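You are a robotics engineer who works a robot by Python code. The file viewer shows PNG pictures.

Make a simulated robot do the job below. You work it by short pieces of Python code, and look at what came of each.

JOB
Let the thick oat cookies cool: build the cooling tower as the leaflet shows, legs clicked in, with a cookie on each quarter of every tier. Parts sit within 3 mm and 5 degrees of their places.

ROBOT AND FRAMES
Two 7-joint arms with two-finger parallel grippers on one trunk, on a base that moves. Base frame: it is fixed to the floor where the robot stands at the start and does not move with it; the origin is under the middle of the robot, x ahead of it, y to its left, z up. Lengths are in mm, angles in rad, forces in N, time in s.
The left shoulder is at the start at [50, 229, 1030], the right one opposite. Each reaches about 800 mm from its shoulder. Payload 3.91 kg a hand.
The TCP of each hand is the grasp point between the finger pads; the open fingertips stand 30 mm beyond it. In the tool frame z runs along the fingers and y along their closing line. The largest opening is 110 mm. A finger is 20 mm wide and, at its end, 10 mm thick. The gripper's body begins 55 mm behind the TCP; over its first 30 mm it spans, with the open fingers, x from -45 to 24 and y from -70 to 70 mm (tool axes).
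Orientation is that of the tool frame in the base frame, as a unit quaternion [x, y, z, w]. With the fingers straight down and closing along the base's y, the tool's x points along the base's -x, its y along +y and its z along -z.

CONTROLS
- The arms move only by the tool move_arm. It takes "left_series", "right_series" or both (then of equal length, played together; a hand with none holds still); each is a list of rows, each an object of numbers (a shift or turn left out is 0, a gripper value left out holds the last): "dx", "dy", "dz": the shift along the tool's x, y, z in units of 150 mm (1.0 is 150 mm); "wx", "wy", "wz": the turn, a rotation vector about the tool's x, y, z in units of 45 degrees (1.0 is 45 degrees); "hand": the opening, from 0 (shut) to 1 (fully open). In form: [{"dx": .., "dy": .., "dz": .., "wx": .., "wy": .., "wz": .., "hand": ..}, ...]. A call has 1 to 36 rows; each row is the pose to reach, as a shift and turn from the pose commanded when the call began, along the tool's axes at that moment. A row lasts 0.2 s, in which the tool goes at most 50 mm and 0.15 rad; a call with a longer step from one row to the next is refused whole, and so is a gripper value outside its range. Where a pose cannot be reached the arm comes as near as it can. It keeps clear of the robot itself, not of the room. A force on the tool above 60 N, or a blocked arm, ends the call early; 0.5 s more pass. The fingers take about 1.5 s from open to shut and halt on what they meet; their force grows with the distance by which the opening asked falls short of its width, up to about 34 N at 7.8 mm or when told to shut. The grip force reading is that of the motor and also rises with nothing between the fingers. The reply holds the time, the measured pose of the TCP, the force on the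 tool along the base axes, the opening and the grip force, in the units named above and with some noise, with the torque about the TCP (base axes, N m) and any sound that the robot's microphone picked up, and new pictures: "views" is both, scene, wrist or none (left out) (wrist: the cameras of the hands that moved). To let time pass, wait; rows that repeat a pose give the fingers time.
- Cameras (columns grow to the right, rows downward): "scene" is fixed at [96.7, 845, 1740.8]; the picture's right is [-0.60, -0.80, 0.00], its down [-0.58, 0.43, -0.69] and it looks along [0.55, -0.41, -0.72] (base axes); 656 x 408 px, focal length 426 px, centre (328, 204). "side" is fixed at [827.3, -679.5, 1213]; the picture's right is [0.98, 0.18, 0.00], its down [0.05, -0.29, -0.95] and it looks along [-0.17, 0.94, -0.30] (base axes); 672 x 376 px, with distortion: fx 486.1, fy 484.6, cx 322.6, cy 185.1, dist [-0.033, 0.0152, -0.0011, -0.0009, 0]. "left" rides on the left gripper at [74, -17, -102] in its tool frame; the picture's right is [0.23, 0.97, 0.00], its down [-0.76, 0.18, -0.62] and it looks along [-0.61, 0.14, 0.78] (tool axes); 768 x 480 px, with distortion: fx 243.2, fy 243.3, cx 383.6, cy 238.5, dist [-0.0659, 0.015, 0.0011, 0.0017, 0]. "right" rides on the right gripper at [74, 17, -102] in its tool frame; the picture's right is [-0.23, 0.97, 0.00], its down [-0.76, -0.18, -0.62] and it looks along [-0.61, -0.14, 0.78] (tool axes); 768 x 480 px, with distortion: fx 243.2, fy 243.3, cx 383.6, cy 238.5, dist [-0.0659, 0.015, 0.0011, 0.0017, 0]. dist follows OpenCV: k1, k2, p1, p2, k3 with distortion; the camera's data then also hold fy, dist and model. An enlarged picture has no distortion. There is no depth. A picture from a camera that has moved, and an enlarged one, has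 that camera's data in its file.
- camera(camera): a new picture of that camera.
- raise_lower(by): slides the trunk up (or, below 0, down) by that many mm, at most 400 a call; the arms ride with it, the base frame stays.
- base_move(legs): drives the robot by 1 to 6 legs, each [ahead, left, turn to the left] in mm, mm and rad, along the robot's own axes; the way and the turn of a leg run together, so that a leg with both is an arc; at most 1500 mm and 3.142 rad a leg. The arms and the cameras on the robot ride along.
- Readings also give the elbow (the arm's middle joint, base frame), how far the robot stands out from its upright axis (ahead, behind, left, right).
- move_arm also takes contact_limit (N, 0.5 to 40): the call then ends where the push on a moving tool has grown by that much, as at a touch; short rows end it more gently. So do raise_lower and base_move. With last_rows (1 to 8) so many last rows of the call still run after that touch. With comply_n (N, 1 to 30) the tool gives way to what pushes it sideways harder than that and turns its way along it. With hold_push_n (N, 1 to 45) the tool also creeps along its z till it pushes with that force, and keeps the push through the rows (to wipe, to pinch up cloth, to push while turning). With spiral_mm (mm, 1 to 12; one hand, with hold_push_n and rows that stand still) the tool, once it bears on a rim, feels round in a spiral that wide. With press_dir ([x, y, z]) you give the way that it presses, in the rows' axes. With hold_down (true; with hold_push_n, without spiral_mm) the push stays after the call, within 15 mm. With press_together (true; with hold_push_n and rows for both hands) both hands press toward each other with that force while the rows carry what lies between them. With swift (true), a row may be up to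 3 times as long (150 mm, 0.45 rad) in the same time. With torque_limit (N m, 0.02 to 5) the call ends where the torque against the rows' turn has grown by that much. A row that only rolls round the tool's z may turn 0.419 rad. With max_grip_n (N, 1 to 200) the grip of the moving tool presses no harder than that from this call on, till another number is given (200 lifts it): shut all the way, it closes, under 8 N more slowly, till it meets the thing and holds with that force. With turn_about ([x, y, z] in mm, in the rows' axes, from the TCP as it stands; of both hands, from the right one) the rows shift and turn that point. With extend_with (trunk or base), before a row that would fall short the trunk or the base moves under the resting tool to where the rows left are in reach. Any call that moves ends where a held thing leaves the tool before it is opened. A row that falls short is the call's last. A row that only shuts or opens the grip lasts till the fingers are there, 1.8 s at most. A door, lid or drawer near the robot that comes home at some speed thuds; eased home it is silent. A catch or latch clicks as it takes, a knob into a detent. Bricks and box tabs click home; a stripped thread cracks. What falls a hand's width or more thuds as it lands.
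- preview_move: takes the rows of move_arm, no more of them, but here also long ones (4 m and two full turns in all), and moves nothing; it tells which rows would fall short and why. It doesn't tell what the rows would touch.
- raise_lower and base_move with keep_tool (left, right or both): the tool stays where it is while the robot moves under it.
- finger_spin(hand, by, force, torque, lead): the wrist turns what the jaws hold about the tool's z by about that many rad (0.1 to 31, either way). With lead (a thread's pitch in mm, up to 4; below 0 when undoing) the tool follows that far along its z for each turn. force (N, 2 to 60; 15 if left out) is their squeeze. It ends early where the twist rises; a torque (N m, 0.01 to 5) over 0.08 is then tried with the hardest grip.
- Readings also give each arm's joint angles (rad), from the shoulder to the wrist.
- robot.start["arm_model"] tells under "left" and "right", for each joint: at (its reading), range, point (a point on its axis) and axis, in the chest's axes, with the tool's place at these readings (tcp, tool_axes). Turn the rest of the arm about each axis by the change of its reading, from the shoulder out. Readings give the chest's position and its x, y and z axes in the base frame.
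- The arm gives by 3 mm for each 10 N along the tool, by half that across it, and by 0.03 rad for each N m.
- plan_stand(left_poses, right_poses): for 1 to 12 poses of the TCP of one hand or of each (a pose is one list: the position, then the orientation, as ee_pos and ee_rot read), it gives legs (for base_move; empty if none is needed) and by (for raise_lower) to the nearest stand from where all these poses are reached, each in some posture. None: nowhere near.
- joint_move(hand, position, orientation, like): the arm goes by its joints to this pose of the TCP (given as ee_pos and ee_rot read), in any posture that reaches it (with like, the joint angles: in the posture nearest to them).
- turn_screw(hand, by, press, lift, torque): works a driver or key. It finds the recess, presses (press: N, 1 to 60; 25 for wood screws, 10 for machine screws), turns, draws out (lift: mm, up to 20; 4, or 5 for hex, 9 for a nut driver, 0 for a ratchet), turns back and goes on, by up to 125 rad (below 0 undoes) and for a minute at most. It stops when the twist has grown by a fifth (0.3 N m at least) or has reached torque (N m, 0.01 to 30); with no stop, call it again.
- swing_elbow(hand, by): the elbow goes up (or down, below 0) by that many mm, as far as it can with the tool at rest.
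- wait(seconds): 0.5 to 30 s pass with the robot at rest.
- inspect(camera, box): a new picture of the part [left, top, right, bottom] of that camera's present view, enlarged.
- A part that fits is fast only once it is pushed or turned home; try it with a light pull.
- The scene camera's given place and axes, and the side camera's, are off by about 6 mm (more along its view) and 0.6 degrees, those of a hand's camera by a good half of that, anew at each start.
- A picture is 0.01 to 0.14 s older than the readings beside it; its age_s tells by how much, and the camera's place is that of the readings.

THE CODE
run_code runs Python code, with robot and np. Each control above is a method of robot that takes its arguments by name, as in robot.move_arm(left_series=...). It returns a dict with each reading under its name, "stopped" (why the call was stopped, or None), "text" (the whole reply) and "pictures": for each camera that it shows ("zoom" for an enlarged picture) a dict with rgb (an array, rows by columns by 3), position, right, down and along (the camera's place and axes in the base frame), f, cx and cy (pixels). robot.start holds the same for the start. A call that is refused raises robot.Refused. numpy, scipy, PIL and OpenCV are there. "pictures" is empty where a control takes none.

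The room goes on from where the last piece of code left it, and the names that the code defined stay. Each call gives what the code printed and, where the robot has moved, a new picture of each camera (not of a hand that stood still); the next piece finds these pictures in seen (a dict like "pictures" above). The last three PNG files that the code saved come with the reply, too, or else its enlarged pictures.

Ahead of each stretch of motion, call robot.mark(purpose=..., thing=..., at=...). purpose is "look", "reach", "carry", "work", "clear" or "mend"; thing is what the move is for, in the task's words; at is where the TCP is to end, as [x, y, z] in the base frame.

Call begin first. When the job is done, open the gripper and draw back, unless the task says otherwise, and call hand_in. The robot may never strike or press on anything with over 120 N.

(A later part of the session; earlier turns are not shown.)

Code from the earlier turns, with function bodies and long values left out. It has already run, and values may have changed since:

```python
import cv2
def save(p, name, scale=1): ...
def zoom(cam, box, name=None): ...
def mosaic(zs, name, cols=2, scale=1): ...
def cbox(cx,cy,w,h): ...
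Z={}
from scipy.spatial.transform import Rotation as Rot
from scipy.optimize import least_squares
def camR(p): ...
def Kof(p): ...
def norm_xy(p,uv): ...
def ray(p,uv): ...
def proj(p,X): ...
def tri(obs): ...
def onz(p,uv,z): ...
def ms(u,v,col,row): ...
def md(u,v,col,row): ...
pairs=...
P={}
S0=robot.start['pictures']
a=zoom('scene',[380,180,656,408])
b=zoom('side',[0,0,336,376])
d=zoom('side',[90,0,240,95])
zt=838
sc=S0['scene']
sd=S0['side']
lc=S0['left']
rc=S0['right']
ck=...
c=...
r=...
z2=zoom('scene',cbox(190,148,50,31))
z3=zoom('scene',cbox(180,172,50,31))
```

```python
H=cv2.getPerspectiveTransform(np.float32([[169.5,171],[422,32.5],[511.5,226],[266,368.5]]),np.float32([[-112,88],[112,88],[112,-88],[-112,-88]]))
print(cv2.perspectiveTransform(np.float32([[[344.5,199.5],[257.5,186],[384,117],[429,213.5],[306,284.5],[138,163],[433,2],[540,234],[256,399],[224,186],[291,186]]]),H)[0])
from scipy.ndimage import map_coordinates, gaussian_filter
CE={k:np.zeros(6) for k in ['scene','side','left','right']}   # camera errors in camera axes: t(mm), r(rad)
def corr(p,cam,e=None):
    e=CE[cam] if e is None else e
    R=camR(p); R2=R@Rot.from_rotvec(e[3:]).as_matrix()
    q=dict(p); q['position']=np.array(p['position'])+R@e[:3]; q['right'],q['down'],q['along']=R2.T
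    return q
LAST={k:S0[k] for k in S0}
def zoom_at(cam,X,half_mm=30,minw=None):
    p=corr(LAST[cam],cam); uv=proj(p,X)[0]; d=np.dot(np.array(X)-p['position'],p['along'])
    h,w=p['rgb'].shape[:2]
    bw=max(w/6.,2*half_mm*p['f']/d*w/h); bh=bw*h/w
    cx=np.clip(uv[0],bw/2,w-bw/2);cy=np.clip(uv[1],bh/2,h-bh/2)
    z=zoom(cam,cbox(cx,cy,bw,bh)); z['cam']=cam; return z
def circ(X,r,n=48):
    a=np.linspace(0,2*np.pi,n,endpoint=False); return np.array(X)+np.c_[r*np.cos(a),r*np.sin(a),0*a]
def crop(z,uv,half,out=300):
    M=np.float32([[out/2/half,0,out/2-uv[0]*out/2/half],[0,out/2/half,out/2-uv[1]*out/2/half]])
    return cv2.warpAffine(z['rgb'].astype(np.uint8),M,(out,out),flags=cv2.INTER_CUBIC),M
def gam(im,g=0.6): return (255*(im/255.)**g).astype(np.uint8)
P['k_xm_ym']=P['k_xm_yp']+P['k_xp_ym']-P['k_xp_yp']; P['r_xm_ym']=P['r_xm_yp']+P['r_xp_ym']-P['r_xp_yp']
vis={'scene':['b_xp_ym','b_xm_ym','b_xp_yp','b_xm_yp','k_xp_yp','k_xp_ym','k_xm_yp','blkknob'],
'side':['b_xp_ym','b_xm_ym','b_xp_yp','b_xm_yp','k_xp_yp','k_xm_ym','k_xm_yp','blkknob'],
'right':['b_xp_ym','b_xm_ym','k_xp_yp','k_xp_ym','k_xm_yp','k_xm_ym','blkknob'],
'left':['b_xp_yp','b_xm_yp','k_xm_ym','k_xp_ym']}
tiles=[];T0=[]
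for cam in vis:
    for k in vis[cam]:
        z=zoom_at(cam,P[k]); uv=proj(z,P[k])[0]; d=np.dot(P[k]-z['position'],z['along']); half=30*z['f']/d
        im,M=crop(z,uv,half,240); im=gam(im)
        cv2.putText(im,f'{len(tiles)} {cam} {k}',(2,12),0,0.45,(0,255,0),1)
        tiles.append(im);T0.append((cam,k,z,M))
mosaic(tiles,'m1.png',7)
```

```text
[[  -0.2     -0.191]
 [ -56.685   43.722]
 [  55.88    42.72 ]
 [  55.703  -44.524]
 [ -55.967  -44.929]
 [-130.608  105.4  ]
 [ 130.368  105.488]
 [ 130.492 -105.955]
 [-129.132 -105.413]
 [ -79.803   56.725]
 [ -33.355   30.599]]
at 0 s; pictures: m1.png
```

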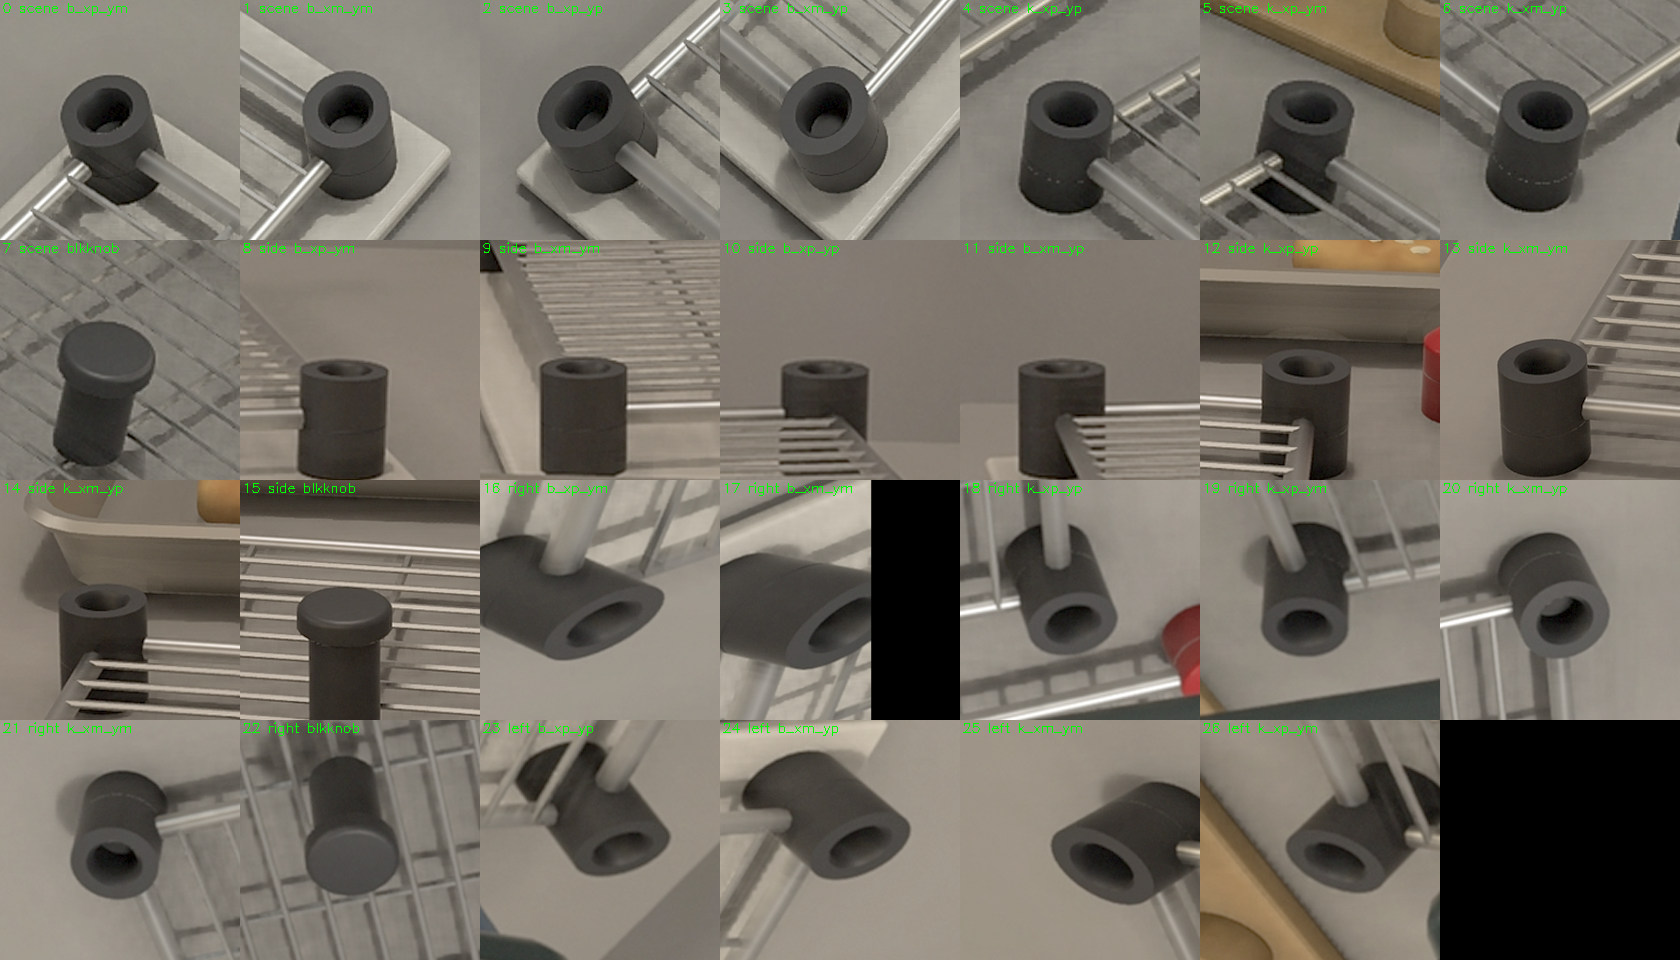

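```python
from scipy.optimize import minimize
def grads(z,sig):
    g=np.log(z['rgb'].astype(float).mean(2)+12); return gaussian_filter(g,sig,order=(0,1)),gaussian_filter(g,sig,order=(1,0))
def ring_fit(z,cam,X,radii=(11,7.3),search=8,uv0=None,cap=None):
    p=corr(z,cam); c=proj(p,X)[0]; d=np.dot(np.array(X)-p['position'],p['along']); pxmm=p['f']/d
    pts=[];nr=[]
    for r in radii:
        q=proj(p,circ(X,r,64)); t=np.roll(q,-1,0)-np.roll(q,1,0); n=np.c_[t[:,1],-t[:,0]]; n/=np.linalg.norm(n,axis=1)[:,None]
        pts.append(q-c);nr.append(n)
    pts=np.vstack(pts);nr=np.vstack(nr)
    sig=max(1.0,0.25*pxmm); gx,gy=grads(z,sig); cp=(0.12 if cap is None else cap)/sig
    def score(v):
        q=pts*(v[2] if len(v)>2 else 1)+v[:2]
        a=map_coordinates(gx,[q[:,1],q[:,0]],order=1)*nr[:,0]+map_coordinates(gy,[q[:,1],q[:,0]],order=1)*nr[:,1]
        return -np.mean(np.log1p(np.abs(a)/cp))
    c0=c if uv0 is None else np.array(uv0,float)
    st=max(1.0,0.3*pxmm); g=np.arange(-search*pxmm,search*pxmm+.1,st)
    best=min(((score(c0+[a,b]),a,b) for a in g for b in g))
    v0=np.r_[c0+best[1:],1.0]
    res=minimize(score,v0,method='Nelder-Mead',options=dict(initial_simplex=np.array([v0,v0+[1,0,0],v0+[0,1,0],v0+[0,0,.02]]),xatol=.01,fatol=1e-5))
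    return res.x[:2],res.x[2],-res.fun,pts*res.x[2]+res.x[:2]
def tile(z,uv,pts,half,txt,out=240):
    im,M=crop(z,uv,half,out); im=gam(im)
    if pts is not None:
        for q in (pts@M[:,:2].T+M[:,2])[::2]: cv2.circle(im,(int(round(q[0]*8)),int(round(q[1]*8))),4,(0,255,0),-1,cv2.LINE_AA,3)
    cv2.putText(im,txt,(2,12),0,0.45,(255,255,0),1); return im
OBS=[];tiles=[]
for cam,k,z,M in T0:
    rad=(12,) if 'knob' in k else (11,7.3)
    if 'knob' in k or (cam,k)==('right','b_xm_ym'): continue
    uv,s,sc_,pts=ring_fit(z,cam,P[k],rad,search=9)
    d=np.dot(P[k]-z['position'],z['along'])
    tiles.append(tile(z,uv,pts,20*z['f']/d,f'{cam} {k} {s:.3f}'))
    OBS.append(dict(cam=cam,k=k,p={a:b for a,b in z.items() if a!='rgb'},uv=uv,shot=0,s=s))
mosaic(tiles,'m1.png',7)
```

```text
at 0 s; pictures: m1.png
```

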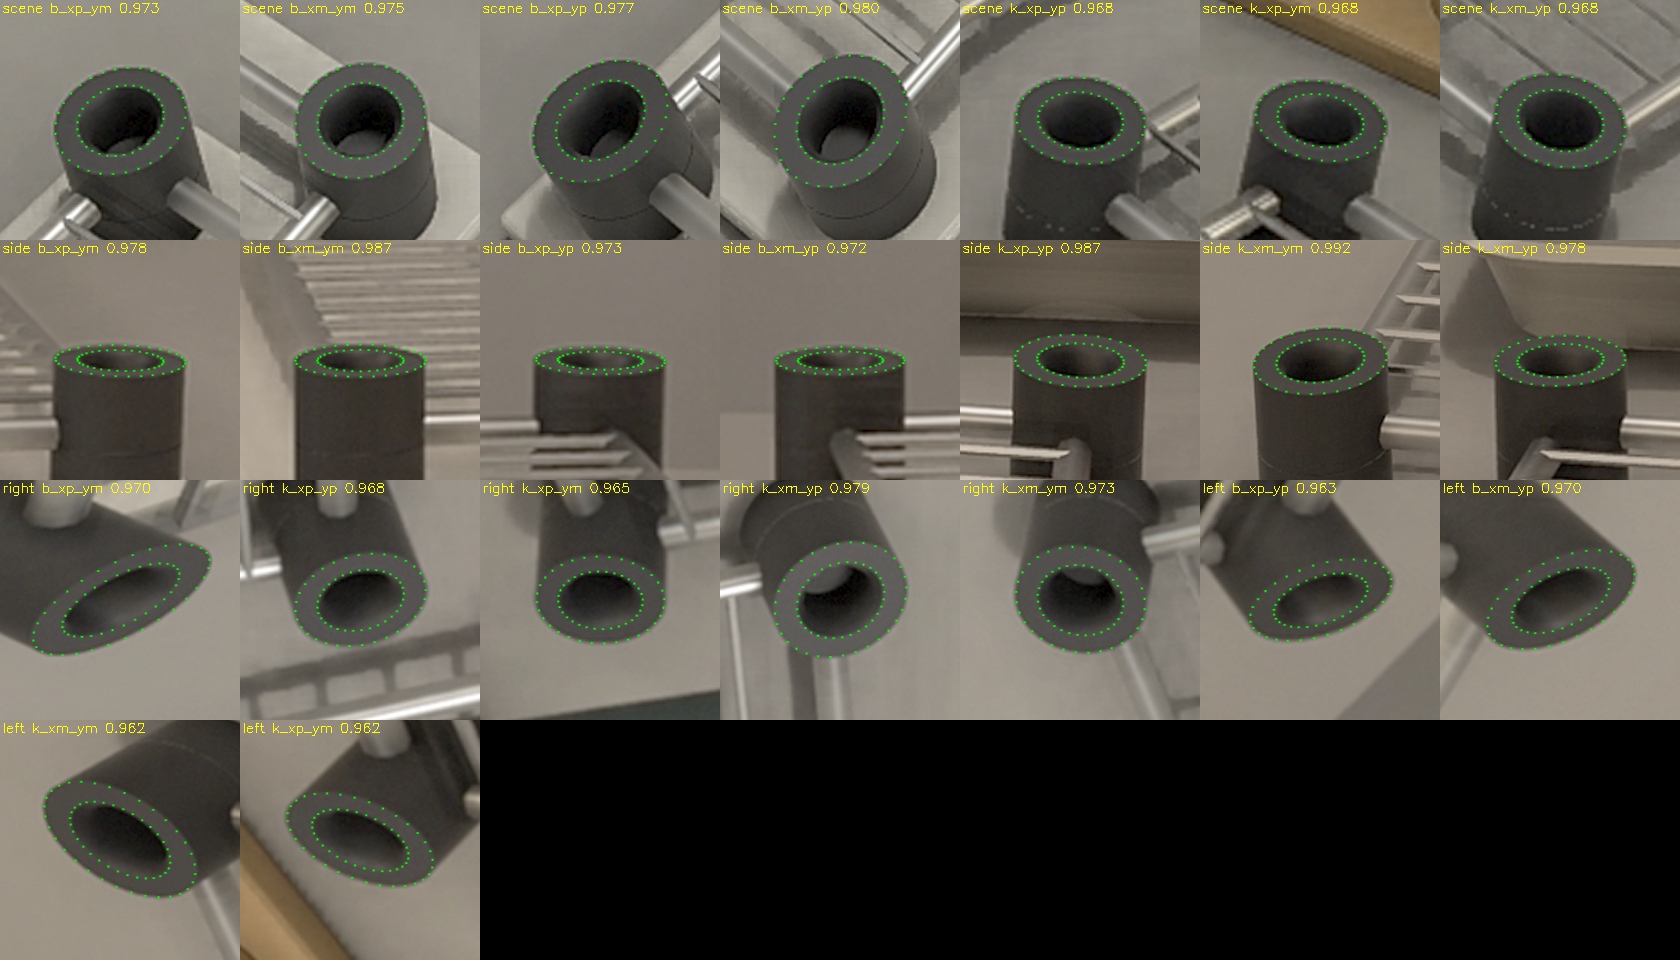

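```python
def qR(q): return Rot.from_quat(q).as_matrix()
st=robot.start
def finger_pts(w,side,z0=-20):
    y0=side*w/2;y1=side*(w/2+10)
    return np.array([[x,y,z] for z in (30,z0) for x,y in ((10,y0),(10,y1),(-10,y1),(-10,y0))],float)
def draw_f(z,cam,pos,R,w,side):
    im=gam(z['rgb']).copy(); q=proj(corr(z,cam),finger_pts(w,side)@R.T+pos)
    for a,b in [(0,1),(1,2),(2,3),(3,0),(0,4),(1,5),(2,6),(3,7)]:
        cv2.line(im,tuple((q[a]*8).astype(int)),tuple((q[b]*8).astype(int)),(0,255,0),1,cv2.LINE_AA,3)
    return im
RL=qR(st['left_ee_rot']);pL=np.array(st['left_ee_pos']);RR=qR(st['right_ee_rot']);pR=np.array(st['right_ee_pos'])
print(st['left_ee_rot'],st['right_ee_rot'])
FZ={};tiles=[]
for cam,pos,R,side in [('left',pL,RL,-1),('left',pL,RL,1),('side',pL,RL,-1),('scene',pL,RL,1)]:
    z=zoom_at(cam,pos+R@[0,side*58,15],30); FZ[cam,side]=z; tiles.append(draw_f(z,cam,pos,R,110,side))
mosaic(tiles,'m1.png',2,1.1)
```

```text
[0.0, 1.0, 0.0, 0.0] [0.0, 1.0, 0.0, 0.0]
at 0 s; pictures: m1.png
```

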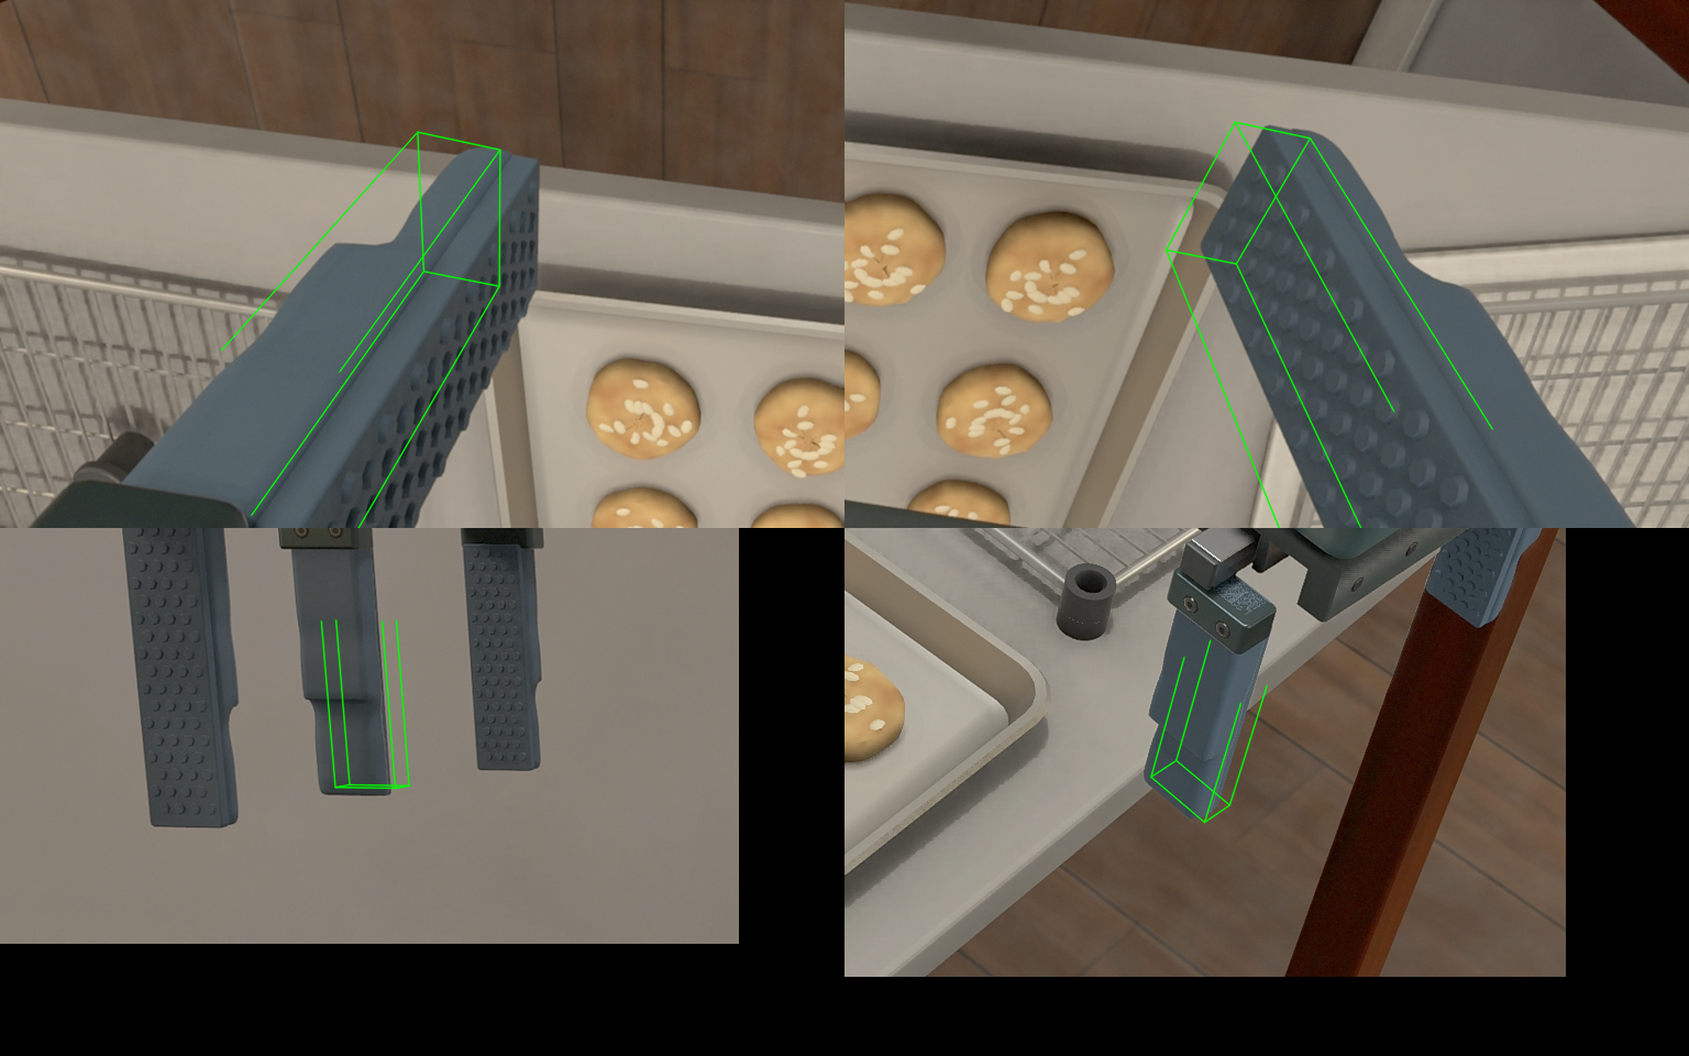

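```python
def strip(z): return {a:b for a,b in z.items() if a!='rgb'}
MOUNT=dict(position=np.array([74,-17.3,-102.]),right=np.array([0.2279,0.9737,0]),down=np.array([-0.7617,0.1783,-0.6229]),along=np.array([-0.6066,0.1416,0.7823]))
def in_tool(z):
    q=strip(z); q.update(MOUNT); return q
FOBS=[]  # fixed points: cam, picture, uv, point, sigma mm, (hand,shot) or None
def mm_(u,v,c,r): return np.array([u/1.1-768*c,v/1.1-480*r])
for side,uv,X in [(-1,mm_(540,160,0,0),[10,-55,30]),(-1,mm_(538,296,0,0),[-10,-55,30]),(1,mm_(1268,124,1,0),[10,55,30]),(1,mm_(1201,248,1,0),[-10,55,30])]:
    FOBS.append(dict(cam='left',p=in_tool(FZ['left',side]),uv=uv,X=np.array(X,float),sig=0.35,shot=None))
pL0=(pL+[371.9,330.3,1166.2])/2; pR0=(pR+[415.7,26.7,1172.7])/2
for cam,key,uv,pos,X in [('side',-1,mm_(478,770,0,1),pL0,[10,55,30]),('side',-1,mm_(526,770,0,1),pL0,[-10,55,30]),('side',-1,mm_(319,794,0,1),pL0,[10,-65,30]),('side',-1,mm_(391,795,0,1),pL0,[-10,-55,30]),
  ('side',-1,mm_(151,826,0,1),pR0,[10,55,30]),('side',-1,mm_(222,827,0,1),pR0,[-10,55,30]),
  ('scene',1,mm_(1143,779,1,1),pL0,[-10,65,30]),('scene',1,mm_(1197,823,1,1),pL0,[10,65,30]),('scene',1,mm_(1426,594,1,1),pL0,[-10,-55,30]),('scene',1,mm_(1478,628,1,1),pL0,[10,-55,30])]:
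    FOBS.append(dict(cam=cam,p=strip(FZ[cam,key]),uv=uv,X=pos+RL@np.array(X,float),sig=1.0,shot=None))
def Rz(a): c,s=np.cos(a),np.sin(a); return np.array([[c,-s,0],[s,c,0],[0,0,1.]])
RACK={'b':np.array([622,763,870,np.radians(18)]),'k':np.array([688,24,861.5,np.radians(2)])}; DIM=np.array([176.,224.])
def corner(rk,dim,name):
    sx=1 if 'xp' in name else -1; sy=1 if 'yp' in name else -1
    return rk[:3]+Rz(rk[3])@np.array([sx*dim[0]/2,sy*dim[1]/2,0])
FREE={}
def fproj(p,e,X,es=None):
    R=p.setdefault('_R',camR(p)); o=np.array(p['position'],float)
    if es is not None:
        piv=o+R@np.array([-0.,-4.,127.])
        dR=Rot.from_rotvec(es[3:]).as_matrix(); o=piv+dR@(o-piv)+es[:3]; R=dR@R
    o=o+R@e[:3]; R=R@Rot.from_rotvec(e[3:]).as_matrix()
    c=(X-o)@R
    return np.array([p['cx'],p['cy']])+p['f']*c[:2]/c[2],c[2]
SHOT={}
def BA(verbose=True):
    cams=list(CE); racks=list(RACK); fr=list(FREE); shots=sorted({(o['cam'],o['shot']) for o in OBS if o['cam'] in('left','right')})
    x0=np.r_[np.concatenate([CE[c] for c in cams]),np.concatenate([RACK[r] for r in racks]),DIM,np.concatenate([FREE[k] for k in fr]) if fr else [],np.zeros(6*len(shots))]
    def un(x):
        i=0;ce={};rk={};f={};sh={}
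        for c in cams: ce[c]=x[i:i+6];i+=6
        for r in racks: rk[r]=x[i:i+4];i+=4
        dim=x[i:i+2];i+=2
        for k in fr: f[k]=x[i:i+3];i+=3
        for s in shots: sh[s]=x[i:i+6];i+=6
        return ce,rk,dim,f,sh
    def res(x,rep=False):
        ce,rk,dim,f,sh=un(x);out=[]
        for o in OBS:
            X=f[o['k']] if o['k'] in f else corner(rk[o['k'].split('_')[0]],dim,o['k'])
            uv,d=fproj(o['p'],ce[o['cam']],X,sh.get((o['cam'],o['shot'])))
            e=(uv-o['uv'])*d/o['p']['f']; out.append(e/o.get('sig',0.2))
            if rep and (rep==2 or np.abs(e).max()>2.5*o.get('sig',0.2)): print(o['cam'],o['shot'],o['k'],e)
        for o in FOBS:
            uv,d=fproj(o['p'],ce[o['cam']],o['X']); e=(uv-o['uv'])*d/o['p']['f']; out.append(e/o['sig'])
            if rep and (rep==2 or np.abs(e).max()>2*o['sig']): print('fix',o['cam'],o['X'],e)
        for c in cams:
            k=1 if c in('scene','side') else .6
            out.append(ce[c]/(k*np.array([4,4,7,.007,.007,.007])))
        for s in shots: out.append(sh[s]/np.array([.6,.6,.6,.002,.002,.002]))
        return np.concatenate(out)
    sol=least_squares(res,x0,loss='soft_l1',f_scale=2,x_scale='jac')
    ce,rk,dim,f,sh=un(sol.x); CE.update({k:v.copy() for k,v in ce.items()});RACK.update({k:v.copy() for k,v in rk.items()});DIM[:]=dim;FREE.update({k:v.copy() for k,v in f.items()});SHOT.update(sh)
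    sd_=un(np.sqrt(np.diag(np.linalg.pinv(sol.jac.T@sol.jac))))
    if verbose:
        res(sol.x,verbose)
        for c in cams: print(c,CE[c][:3],np.degrees(CE[c][3:]),'sd',sd_[0][c][:3])
        for r in racks: print(r,RACK[r][:3],np.degrees(RACK[r][3]),'sd',sd_[1][r][:3])
        print('dim',DIM,'cost',sol.cost,len(sol.fun))
        for k in fr: print(k,FREE[k],'sd',sd_[3][k])
BA(2)
```

```text
scene 0 b_xp_ym [-0.05  -0.041]
scene 0 b_xm_ym [ 0.013 -0.007]
scene 0 b_xp_yp [0.02  0.016]
scene 0 b_xm_yp [0.051 0.038]
scene 0 k_xp_yp [ 0.004 -0.083]
scene 0 k_xp_ym [0.061 0.   ]
scene 0 k_xm_yp [-0.069  0.115]
side 0 b_xp_ym [ 0.008 -0.072]
side 0 b_xm_ym [-0.015  0.091]
side 0 b_xp_yp [-0.022 -0.024]
side 0 b_xm_yp [0.035 0.04 ]
side 0 k_xp_yp [-0.077  0.006]
side 0 k_xm_ym [0.038 0.047]
side 0 k_xm_yp [ 0.022 -0.039]
right 0 b_xp_ym [ 0.006 -0.012]
right 0 k_xp_yp [-0.01  0.03]
right 0 k_xp_ym [0.014 0.03 ]
right 0 k_xm_yp [-0.05   0.013]
right 0 k_xm_ym [ 0.03  -0.073]
left 0 b_xp_yp [-0.085 -0.077]
left 0 b_xm_yp [0.096 0.133]
left 0 k_xm_ym [-0.094  0.032]
left 0 k_xp_ym [0.085 0.015]
fix left [ 10. -55.  30.] [ 0.127 -0.078]
fix left [-10. -55.  30.] [ 0.03 -0.39]
fix left [10. 55. 30.] [ 0.043 -0.115]
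fix left [-10.  55.  30.] [-0.298  0.209]
fix side [ 361.5   385.45 1136.35] [-0.774 -0.45 ]
fix side [ 381.5   385.45 1136.35] [ 1.511 -0.139]
fix side [ 361.5   265.45 1136.35] [-0.397  0.206]
fix side [ 381.5   275.45 1136.35] [ 0.336 -0.517]
fix side [ 406.1   81.9 1143. ] [-0.35  -0.241]
fix side [ 426.1   81.9 1143. ] [ 0.241 -0.122]
fix scene [ 381.5   395.45 1136.35] [-0.38  -0.303]
fix scene [ 361.5   395.45 1136.35] [-0.487  0.011]
fix scene [ 381.5   275.45 1136.35] [-0.293 -1.17 ]
fix scene [ 361.5   275.45 1136.35] [0.33  0.548]
scene [-1.193  2.418  1.008] [0.227 0.273 0.031] sd [1.538 1.024 2.696]
side [ 1.219 -0.993  3.29 ] [ 0.159  0.222 -0.119] sd [2.175 1.125 3.783]
left [-4.567 -1.711 -2.606] [-0.068 -0.265  0.296] sd [0.426 0.377 0.455]
right [-1.446 -1.619  1.163] [-0.028  0.065 -0.003] sd [1.254 1.224 0.991]
b [625.164 760.761 874.134] 17.920018628988082 sd [1.325 1.665 1.102]
k [689.705  20.943 866.223] 1.5377472762664477 sd [1.398 1.275 1.093]
dim [175.583 223.382] cost 12.202962031218238 110
at 0 s; pictures: none, as the robot has not moved
```

```python
np.set_printoptions(precision=2,suppress=True,linewidth=160)
for k,o in pairs.items():
    X,e=tri([(corr(o[0][0],'scene'),o[0][1]),(corr(o[1][0],'side'),o[1][1])]);P[k]=X;print(k,X,np.round(e,1))
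def ruler(z,cam,X,zs,r=14,out=None):
    im=gam(z['rgb']).copy(); p=corr(z,cam); d=np.array(X[:2])-p['position'][:2]; d/=np.linalg.norm(d); n=np.array([d[1],-d[0],0])
    for h in zs:
        a,b=proj(p,[np.r_[X[:2],h]+n*r,np.r_[X[:2],h]+n*(r+(6 if h%10==0 else 3))])
        cv2.line(im,tuple((a*8).astype(int)),tuple((b*8).astype(int)),(0,255,0),1,cv2.LINE_AA,3)
        if h%10==0: cv2.putText(im,str(h),tuple(b.astype(int)+[3,4]),0,0.4,(0,255,0),1)
    return im
z1=zoom_at('side',P['leg_b0']-[0,0,20],30);z2=zoom_at('side',P['leg_b0']-[0,0,65],30);z3=zoom_at('side',P['blkknob']-[0,0,20],30);z4=zoom_at('side',P['redknob']-[0,0,20],30)
z5=zoom_at('side',P['r_xp_ym'],30)
mosaic([ruler(z1,'side',P['leg_b0'],range(840,946,2),9),ruler(z2,'side',P['leg_b0'],range(840,946,2),14),ruler(z3,'side',P['blkknob'],range(840,900,2),13),ruler(z5,'side',P['r_xp_ym'],range(836,870,2),12)],'m1.png',2,1.3)
print([ (z['f'],np.dot(X-z['position'],z['along'])) for z,X in [(z1,P['leg_b0']-[0,0,20]),(z3,P['blkknob']-[0,0,10])]])
```

```text
b_xp_ym [743.26 680.2  874.2 ] [0.1 0.1]
b_xm_ym [576.07 627.07 874.11] [0. 0.]
b_xp_yp [674.   893.15 873.68] [0.4 0.4]
b_xm_yp [507.58 839.18 874.25] [0.2 0.2]
redknob [910.39  71.83 887.96] [0.7 0.7]
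blkknob [689.88  21.2  888.39] [0.1 0.1]
k_xp_yp [774.56 135.16 865.9 ] [0.4 0.4]
k_xp_ym [779.76 -87.19 865.97] [0.4 0.4]
k_xm_yp [599.37 129.37 865.26] [0.6 0.6]
r_xp_yp [986.85 191.55 860.64] [0.8 0.8]
r_xp_ym [1008.21  -29.96  860.08] [0.6 0.6]
r_xm_yp [812.37 174.79 860.52] [0.2 0.2]
leg_a0 [ 885.05 -134.15  937.94] [0.1 0.1]
leg_a3 [ 754.06 -165.03  938.11] [0.3 0.3]
leg_b0 [ 897.05 -182.99  938.19] [0.2 0.2]
leg_b3 [ 765.66 -213.39  938.11] [0.1 0.1]
[(2858.2, np.float64(541.6874226278951)), (2909.4, np.float64(781.1589455129842))]
at 0 s; pictures: m1.png
```

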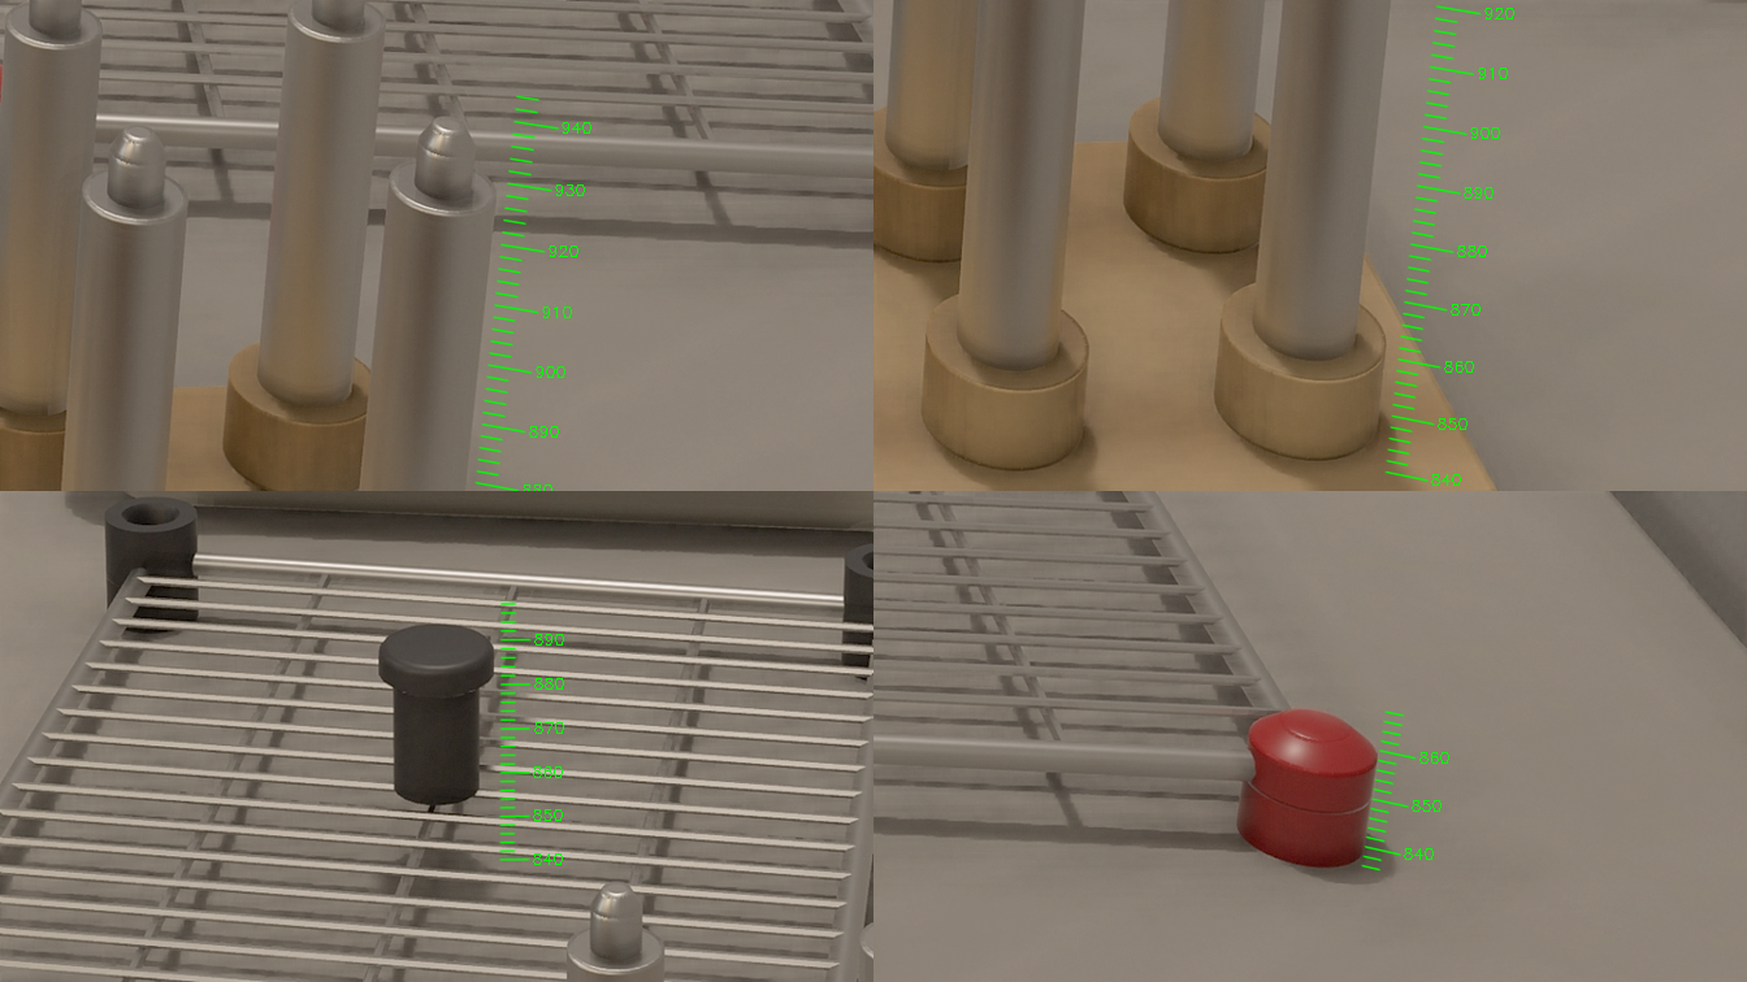

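```python
from scipy import ndimage as ndi
def cookie_mask(rgb):
    hsv=cv2.cvtColor(rgb.astype(np.uint8),cv2.COLOR_RGB2HSV).astype(int)
    m=(hsv[...,1]>112)&(hsv[...,0]>6)&(hsv[...,0]<26)&(hsv[...,2]>28)
    m=ndi.binary_opening(m,iterations=1); m=ndi.binary_closing(m,iterations=2)
    return ndi.binary_fill_holes(m)
def cookie_sil(z,cam,X):
    p=corr(z,cam); m=cookie_mask(z['rgb']); lab,n=ndi.label(m); uv=proj(p,X)[0]
    best=None
    for i in range(1,n+1):
        a=(lab==i)
        if a.sum()<300: continue
        c=np.array(ndi.center_of_mass(a))[::-1]; d=np.linalg.norm(c-uv)
        if best is None or d<best[0]: best=(d,a)
    cs,_=cv2.findContours(best[1].astype(np.uint8),cv2.RETR_EXTERNAL,cv2.CHAIN_APPROX_NONE)
    h=cv2.convexHull(max(cs,key=len)); M=cv2.moments(h)
    return np.array([M['m10']/M['m00'],M['m01']/M['m00']]),h[:,0].astype(float)
CK=[onz(corr(Z['s_tray'],'scene'),ms(c[0],c[1]+5,1,0),854) for c in ck]
tiles=[];CKo={}
for i,X in enumerate(CK):
    z=zoom_at('scene',X,45); c,h=cookie_sil(z,'scene',X); CKo[i]=[(corr(z,'scene'),c)]
    d=np.dot(X-z['position'],z['along']); tiles.append(tile(z,c,np.repeat(h,2,0),40*z['f']/d,f'{i}',200))
    if i%3>0:
        z=zoom_at('left',X,45); c,h=cookie_sil(z,'left',X); CKo[i].append((corr(z,'left'),c))
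        d=np.dot(X-z['position'],z['along']); tiles.append(tile(z,c,np.repeat(h,2,0),40*z['f']/d,f'{i} L',200))
        ww=np.array([onz(corr(z,'left'),u,853) for u in h]); print(i,*tri(CKo[i]),'width',np.ptp(ww[:,1]))
mosaic(tiles,'m1.png',7)
X=tri(CKo[2])[0]; z1=zoom_at('side',X,40); X2=tri(CKo[1])[0]; z2=zoom_at('side',X2,40)
mosaic([ruler(z1,'side',X,range(836,872,2),28),ruler(z2,'side',X2,range(836,872,2),28)],'m2.png',2,1.3)
```

```text
1 [697.58 260.65 847.75] [0.6977777015127739, 0.6977777015127549] width 53.321981051280716
2 [619.7  253.54 848.04] [0.8849817921820864, 0.8849817921821999] width 53.213203209184485
4 [689.96 340.44 848.04] [0.7279325694024992, 0.7279325694027137] width 52.95377616922815
5 [611.91 333.33 848.47] [0.9065985441283353, 0.9065985441285558] width 53.23906260570669
7 [682.63 420.1  848.12] [0.68493549205537, 0.6849354920553316] width 54.62990423049854
8 [595.67 422.37 848.69] [1.1175891619686855, 1.1175891619686467] width 54.21437348410393
10 [674.76 499.69 848.82] [0.9400365959690093, 0.9400365959689947] width 55.8134516320398
11 [588.41 494.47 849.06] [1.331347276082092, 1.3313472760821559] width 55.36091289917948
at 0 s; pictures: m1.png, m2.png
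```

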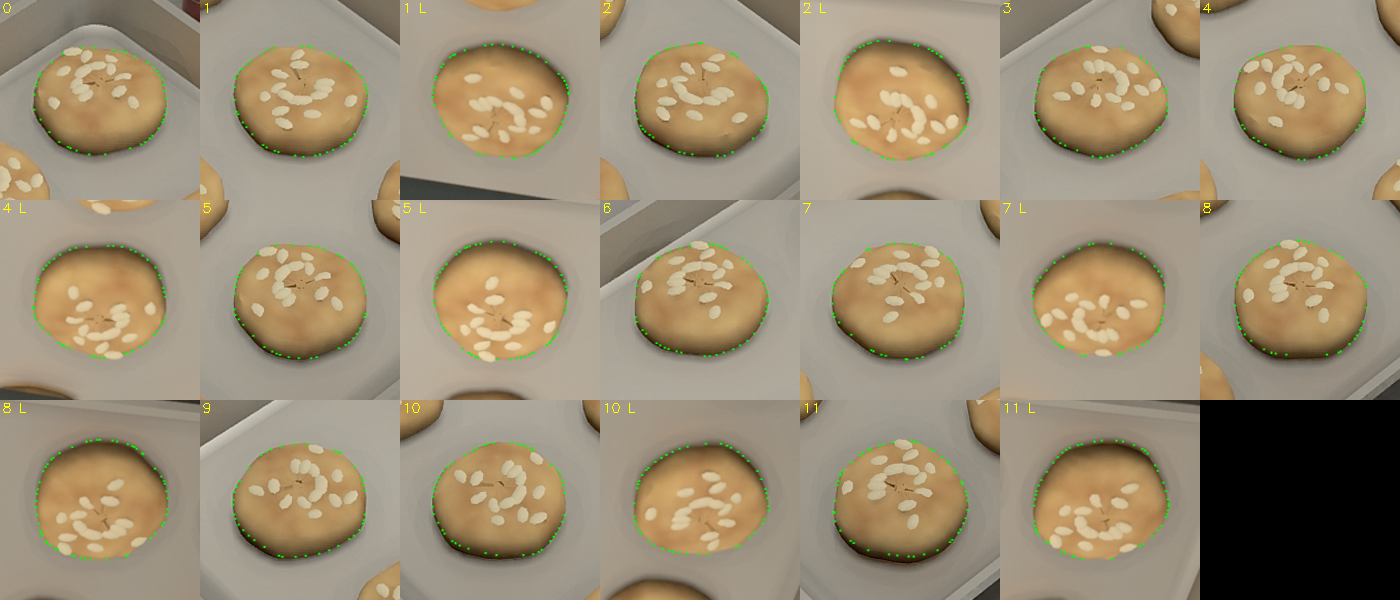

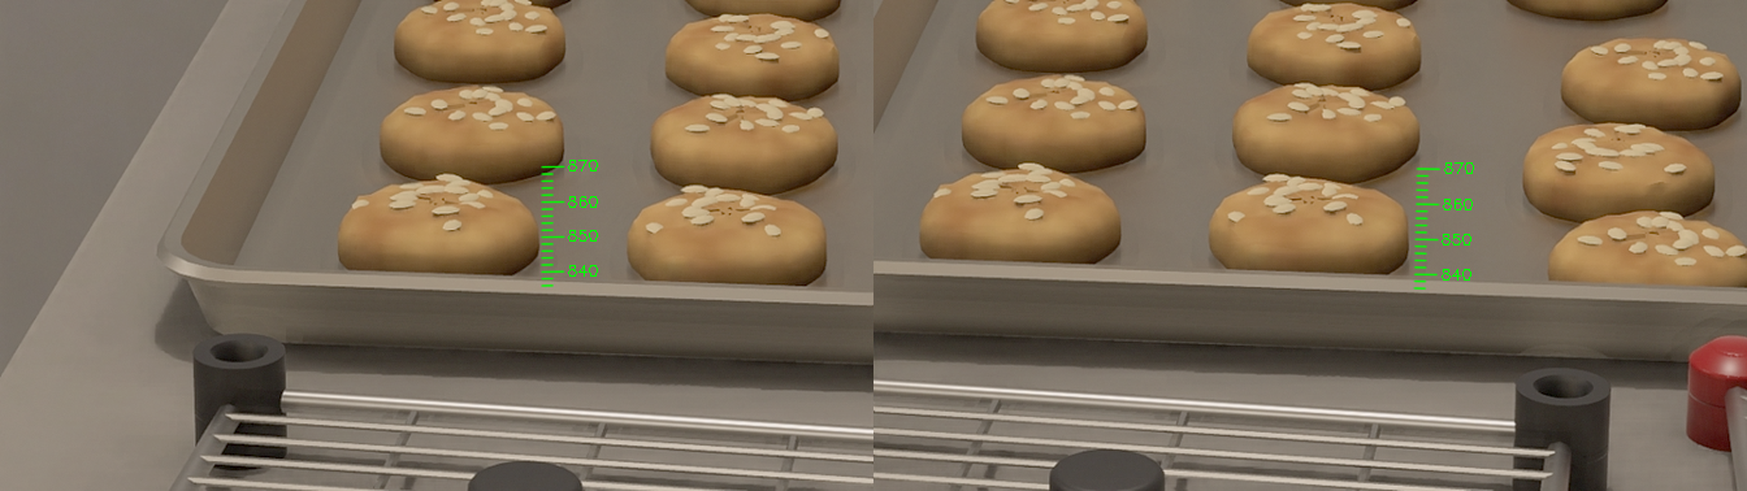

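```python
def ony(p,uv,y):
    o,d=ray(p,uv); return o+d*(y-o[1])/d[1]
sdc=corr(sd,'side');scc=corr(sc,'scene');lcc=corr(lc,'left')
for uv in [(27,150),(27,188),(14,205),(12,255),(40,287),(75,322),(128,368)]:
    print(uv,ony(sdc,uv,0),ony(sdc,uv,170))
for uv in [(162,376),(250,228),(298,150)]: print('edge',onz(sdc,uv,840))
print(onz(lcc,(48,153),840),onz(lcc,(640,225),840))
CK=[onz(*CKo[i][0],848.7) for i in range(12)]
for i in range(12):
    if len(CKo[i])>1: CK[i]=np.r_[tri(CKo[i])[0][:2],849]
print(np.array(CK))
def Rtool(yaw): return Rz(yaw)@np.diag([-1.,1,-1])
def pose(p,yaw): return [float(v) for v in p]+[float(v) for v in Rot.from_matrix(Rtool(yaw)).as_quat()]
bs=[corner(RACK['b'],DIM,'b_%s_%s'%(a,b)) for a in('xp','xm') for b in('yp','ym')]
for name,ps in [('tower+tray',[pose(np.r_[b[:2],z],.3) for b in bs for z in (930,1080)]+[pose(CK[i]+[0,0,25],0) for i in (0,2,9,11)]),
  ('legs',[pose(np.r_[P[k][:2],z],0) for k in ['leg_a0','leg_a3','leg_b0','leg_b3','redknob','blkknob'] for z in (910,1000)])]:
    r=robot.plan_stand(left_poses=ps); print(name,r['text'])
z=zoom('side',[0,100,200,376],'m1.png')
```

```text
(27, 150) [ 211.42    0.   1033.21] [ 56.37 170.   988.  ]
(27, 188) [197.96   0.   966.61] [ 39.53 170.   904.65]
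(14, 205) [165.43   0.   933.8 ] [ -1.19 170.   863.58]
(12, 255) [140.31   0.   836.67] [-32.62 170.   742.02]
(40, 287) [186.09   0.   777.07] [ 24.67 170.   667.43]
(75, 322) [246.35   0.   711.45] [100.09 170.   585.31]
(128, 368) [341.61   0.   625.08] [219.31 170.   477.21]
edge [ 565.38 -252.47  840.  ]
edge [521.32 197.48 840.  ]
edge [457.63 902.29 840.  ]
[ 567.36 -278.27  840.  ] [458.71 942.47 840.  ]
[[789.16 251.15 848.7 ]
 [697.58 260.65 849.  ]
 [619.7  253.54 849.  ]
 [775.24 321.96 848.7 ]
 [689.96 340.44 849.  ]
 [611.91 333.33 849.  ]
 [780.27 403.25 848.7 ]
 [682.63 420.1  849.  ]
 [595.67 422.37 849.  ]
 [753.19 506.52 848.7 ]
 [674.76 499.69 849.  ]
 [588.41 494.47 849.  ]]
tower+tray legs: [[300.0, 300.0, 0.0]]
by: 100.0
legs legs: [[225.0, -75.0, 0.0], [0.0, 0.0, -1.047]]
by: 100.0
at 0 s; pictures: scene, side, m1.png
```

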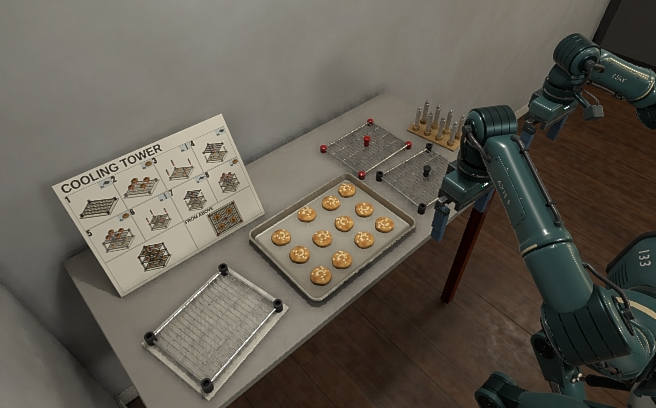

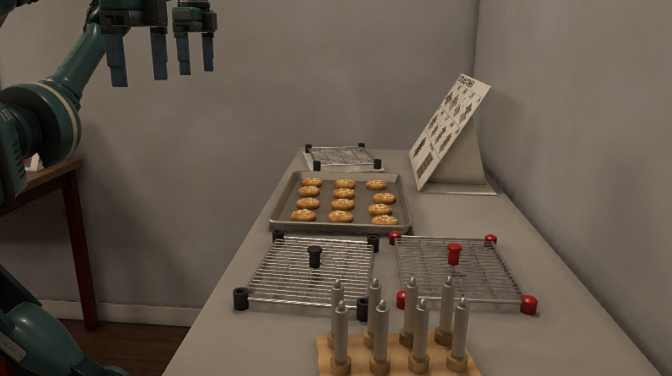

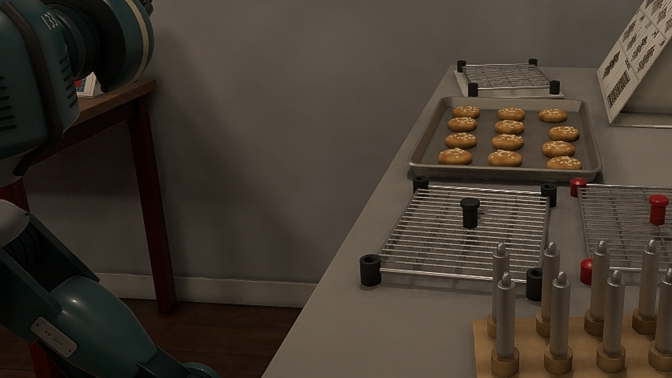

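```python
AM=robot.start['arm_model']
def FK(hand,q):
    m=AM[hand];R=np.eye(3);t=np.zeros(3);pts=[]
    for i in range(7):
        a=np.array(m['axis'][i]);a=a/np.linalg.norm(a);p=np.array(m['point'][i]);pts.append(R@p+t)
        Ri=Rot.from_rotvec(a*(q[i]-m['at'][i])).as_matrix()
        t=t+R@(p-Ri@p);R=R@Ri
    return R@np.array(m['tcp'])+t,R@np.array(m['tool_axes']).T,np.array(pts)
LIM=np.array(AM['left']['range'])
def IK(hand,p,R,q0,wreg=0.5,elb=None):
    def f(q):
        a,b,pts=FK(hand,q)
        out=[a-p,200*Rot.from_matrix(b@R.T).as_rotvec(),wreg*(q-q0)]
        if elb is not None: out.append([0.02*(pts[3][2]-elb)])
        return np.concatenate(out)
    s=least_squares(f,np.clip(q0,LIM[:,0]+1e-3,LIM[:,1]-1e-3),bounds=(LIM[:,0],LIM[:,1]))
    return s.x,np.linalg.norm(s.fun[:6])
for j4 in (0.035,0.2,0.4,0.6,0.8,2.5):
    q=np.array([1.5,0,0,j4,0,0,0]);print(j4,np.linalg.norm(FK('left',q)[2][5]-[50,229,0]))
TH=np.radians(5.1);T0o=np.array([542.6,0,0])
def uv2w(u,v,z=0): return T0o+Rz(TH)@np.array([u,v,z])
def w2uv(X): return Rz(-TH)@(np.array(X)-T0o)
def stand(u,v,h,dz=130): return dict(c=uv2w(u,v)+[0,0,1030+dz],h=TH+np.radians(h))
def loc(s,p,R): return Rz(-s['h'])@(np.array(p)-s['c']),Rz(-s['h'])@R
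rng=np.random.default_rng(0)
qn=np.array([1.8,0.7,-1.6,1.4,-0.3,1.4,-0.8])
def test(s,name,p,yaw,q0=qn):
    pl,Rl=loc(s,p,Rtool(yaw)); q,e=IK('left',pl,Rl,q0); el=Rz(s['h'])@FK('left',q)[2][3]+s['c']
    d=pl[:2]-[50,229]
    print(f'{name:10s} d={np.linalg.norm(d):4.0f} dir={np.degrees(np.arctan2(d[1],d[0])):4.0f} err={e:.1f} q={q} margin={np.min(np.minimum(q-LIM[:,0],LIM[:,1]-q)):.2f} elbow={el.round()}'); return q
T=stand(-245,265,-5);G=stand(-245,10,-30)
print(T,G)
for i in (0,2,9,11): test(T,f'cookie{i}',CK[i]+[0,0,25],0)
for b in bs:
    for z in (915,1060): test(T,'sock',np.r_[b[:2],z],.5)
test(T,'top',np.r_[RACK['b'][:2],1110],.3)
for k in ['leg_a3','leg_b3','leg_b0','redknob','blkknob']: test(G,k,np.r_[P[k][:2],910],-.3)
```

```text
0.035 610.5338835049712
0.2 610.8824272096399
0.4 605.7372020985083
0.6 594.5413489465058
0.8 577.4068314520388
2.5 230.57333588372592
{'c': array([ 275.01,  242.17, 1160.  ]), 'h': np.float64(0.001745329251994332)} {'c': array([ 297.68,  -11.82, 1160.  ]), 'h': np.float64(-0.434586983746588)}
cookie0    d= 514 dir= -25 err=0.0 q=[ 1.67  0.09 -2.07  1.22 -1.29  1.15 -2.09] margin=0.49 elbow=[ 634.  481. 1181.]
cookie2    d= 367 dir= -37 err=0.0 q=[ 1.73  0.22 -2.05  1.93 -1.58  1.11 -1.46] margin=0.52 elbow=[ 629.  522. 1199.]
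cookie9    d= 430 dir=   5 err=0.0 q=[ 1.72  0.83 -2.09  1.66 -1.5   1.16 -2.35] margin=0.48 elbow=[ 546.  688. 1183.]
cookie11   d= 265 dir=   5 err=0.0 q=[ 1.67  1.16 -2.07  2.32 -1.83  1.25 -1.96] margin=0.20 elbow=[ 464.  749. 1164.]
sock       d= 549 dir=  50 err=0.0 q=[ 1.59  1.37 -1.8   1.02 -1.45  1.39 -3.  ] margin=0.00 elbow=[ 405.  771. 1157.]
sock       d= 549 dir=  50 err=1.3 q=[ 2.04  1.34 -1.88  1.   -1.57  1.75 -3.  ] margin=0.00 elbow=[ 406.  769. 1195.]
sock       d= 468 dir=  27 err=0.0 q=[ 1.77  1.17 -2.01  1.51 -1.48  1.32 -2.34] margin=0.56 elbow=[ 460.  750. 1178.]
sock       d= 468 dir=  27 err=0.0 q=[ 2.    1.17 -1.87  1.48 -1.42  1.69 -2.35] margin=0.32 elbow=[ 453.  749. 1212.]
sock       d= 412 dir=  64 err=0.0 q=[ 1.4   1.96 -1.64  1.78 -1.55  1.33 -2.83] margin=0.17 elbow=[ 225.  765. 1176.]
sock       d= 412 dir=  64 err=0.0 q=[ 1.59  1.94 -1.3   1.75 -1.52  1.86 -2.83] margin=0.15 elbow=[ 229.  767. 1163.]
sock       d= 296 dir=  32 err=0.0 q=[ 1.57  1.64 -1.77  2.24 -1.7   1.41 -2.03] margin=0.27 elbow=[ 323.  782. 1156.]
sock       d= 296 dir=  32 err=0.0 q=[ 1.86  1.6  -1.52  2.21 -1.37  1.85 -2.01] margin=0.16 elbow=[ 333.  782. 1164.]
top        d= 417 dir=  44 err=0.0 q=[ 1.95  1.53 -1.51  1.66 -1.51  2.   -2.7 ] margin=0.00 elbow=[ 354.  780. 1173.]
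leg_a3     d= 463 dir= -22 err=0.0 q=[ 1.76  0.29 -2.03  1.53 -1.35  1.18 -1.85] margin=0.54 elbow=[ 740.  115. 1209.]
leg_b3     d= 507 dir= -25 err=0.0 q=[ 1.74  0.13 -2.04  1.29 -1.27  1.2  -1.94] margin=0.53 elbow=[ 727.   66. 1203.]
leg_b0     d= 581 dir= -13 err=0.0 q=[ 1.64  0.09 -2.08  0.73 -1.13  1.3  -2.44] margin=0.48 elbow=[ 725.   52. 1172.]
redknob    d= 482 dir=  13 err=0.0 q=[ 1.76  0.87 -2.05  1.44 -1.4   1.25 -2.5 ] margin=0.50 elbow=[ 726.  291. 1190.]
blkknob    d= 294 dir=  -7 err=0.0 q=[ 1.76  0.93 -2.01  2.25 -1.67  1.28 -1.7 ] margin=0.27 elbow=[ 719.  307. 1189.]
at 0 s; pictures: none, as the robot has not moved
```

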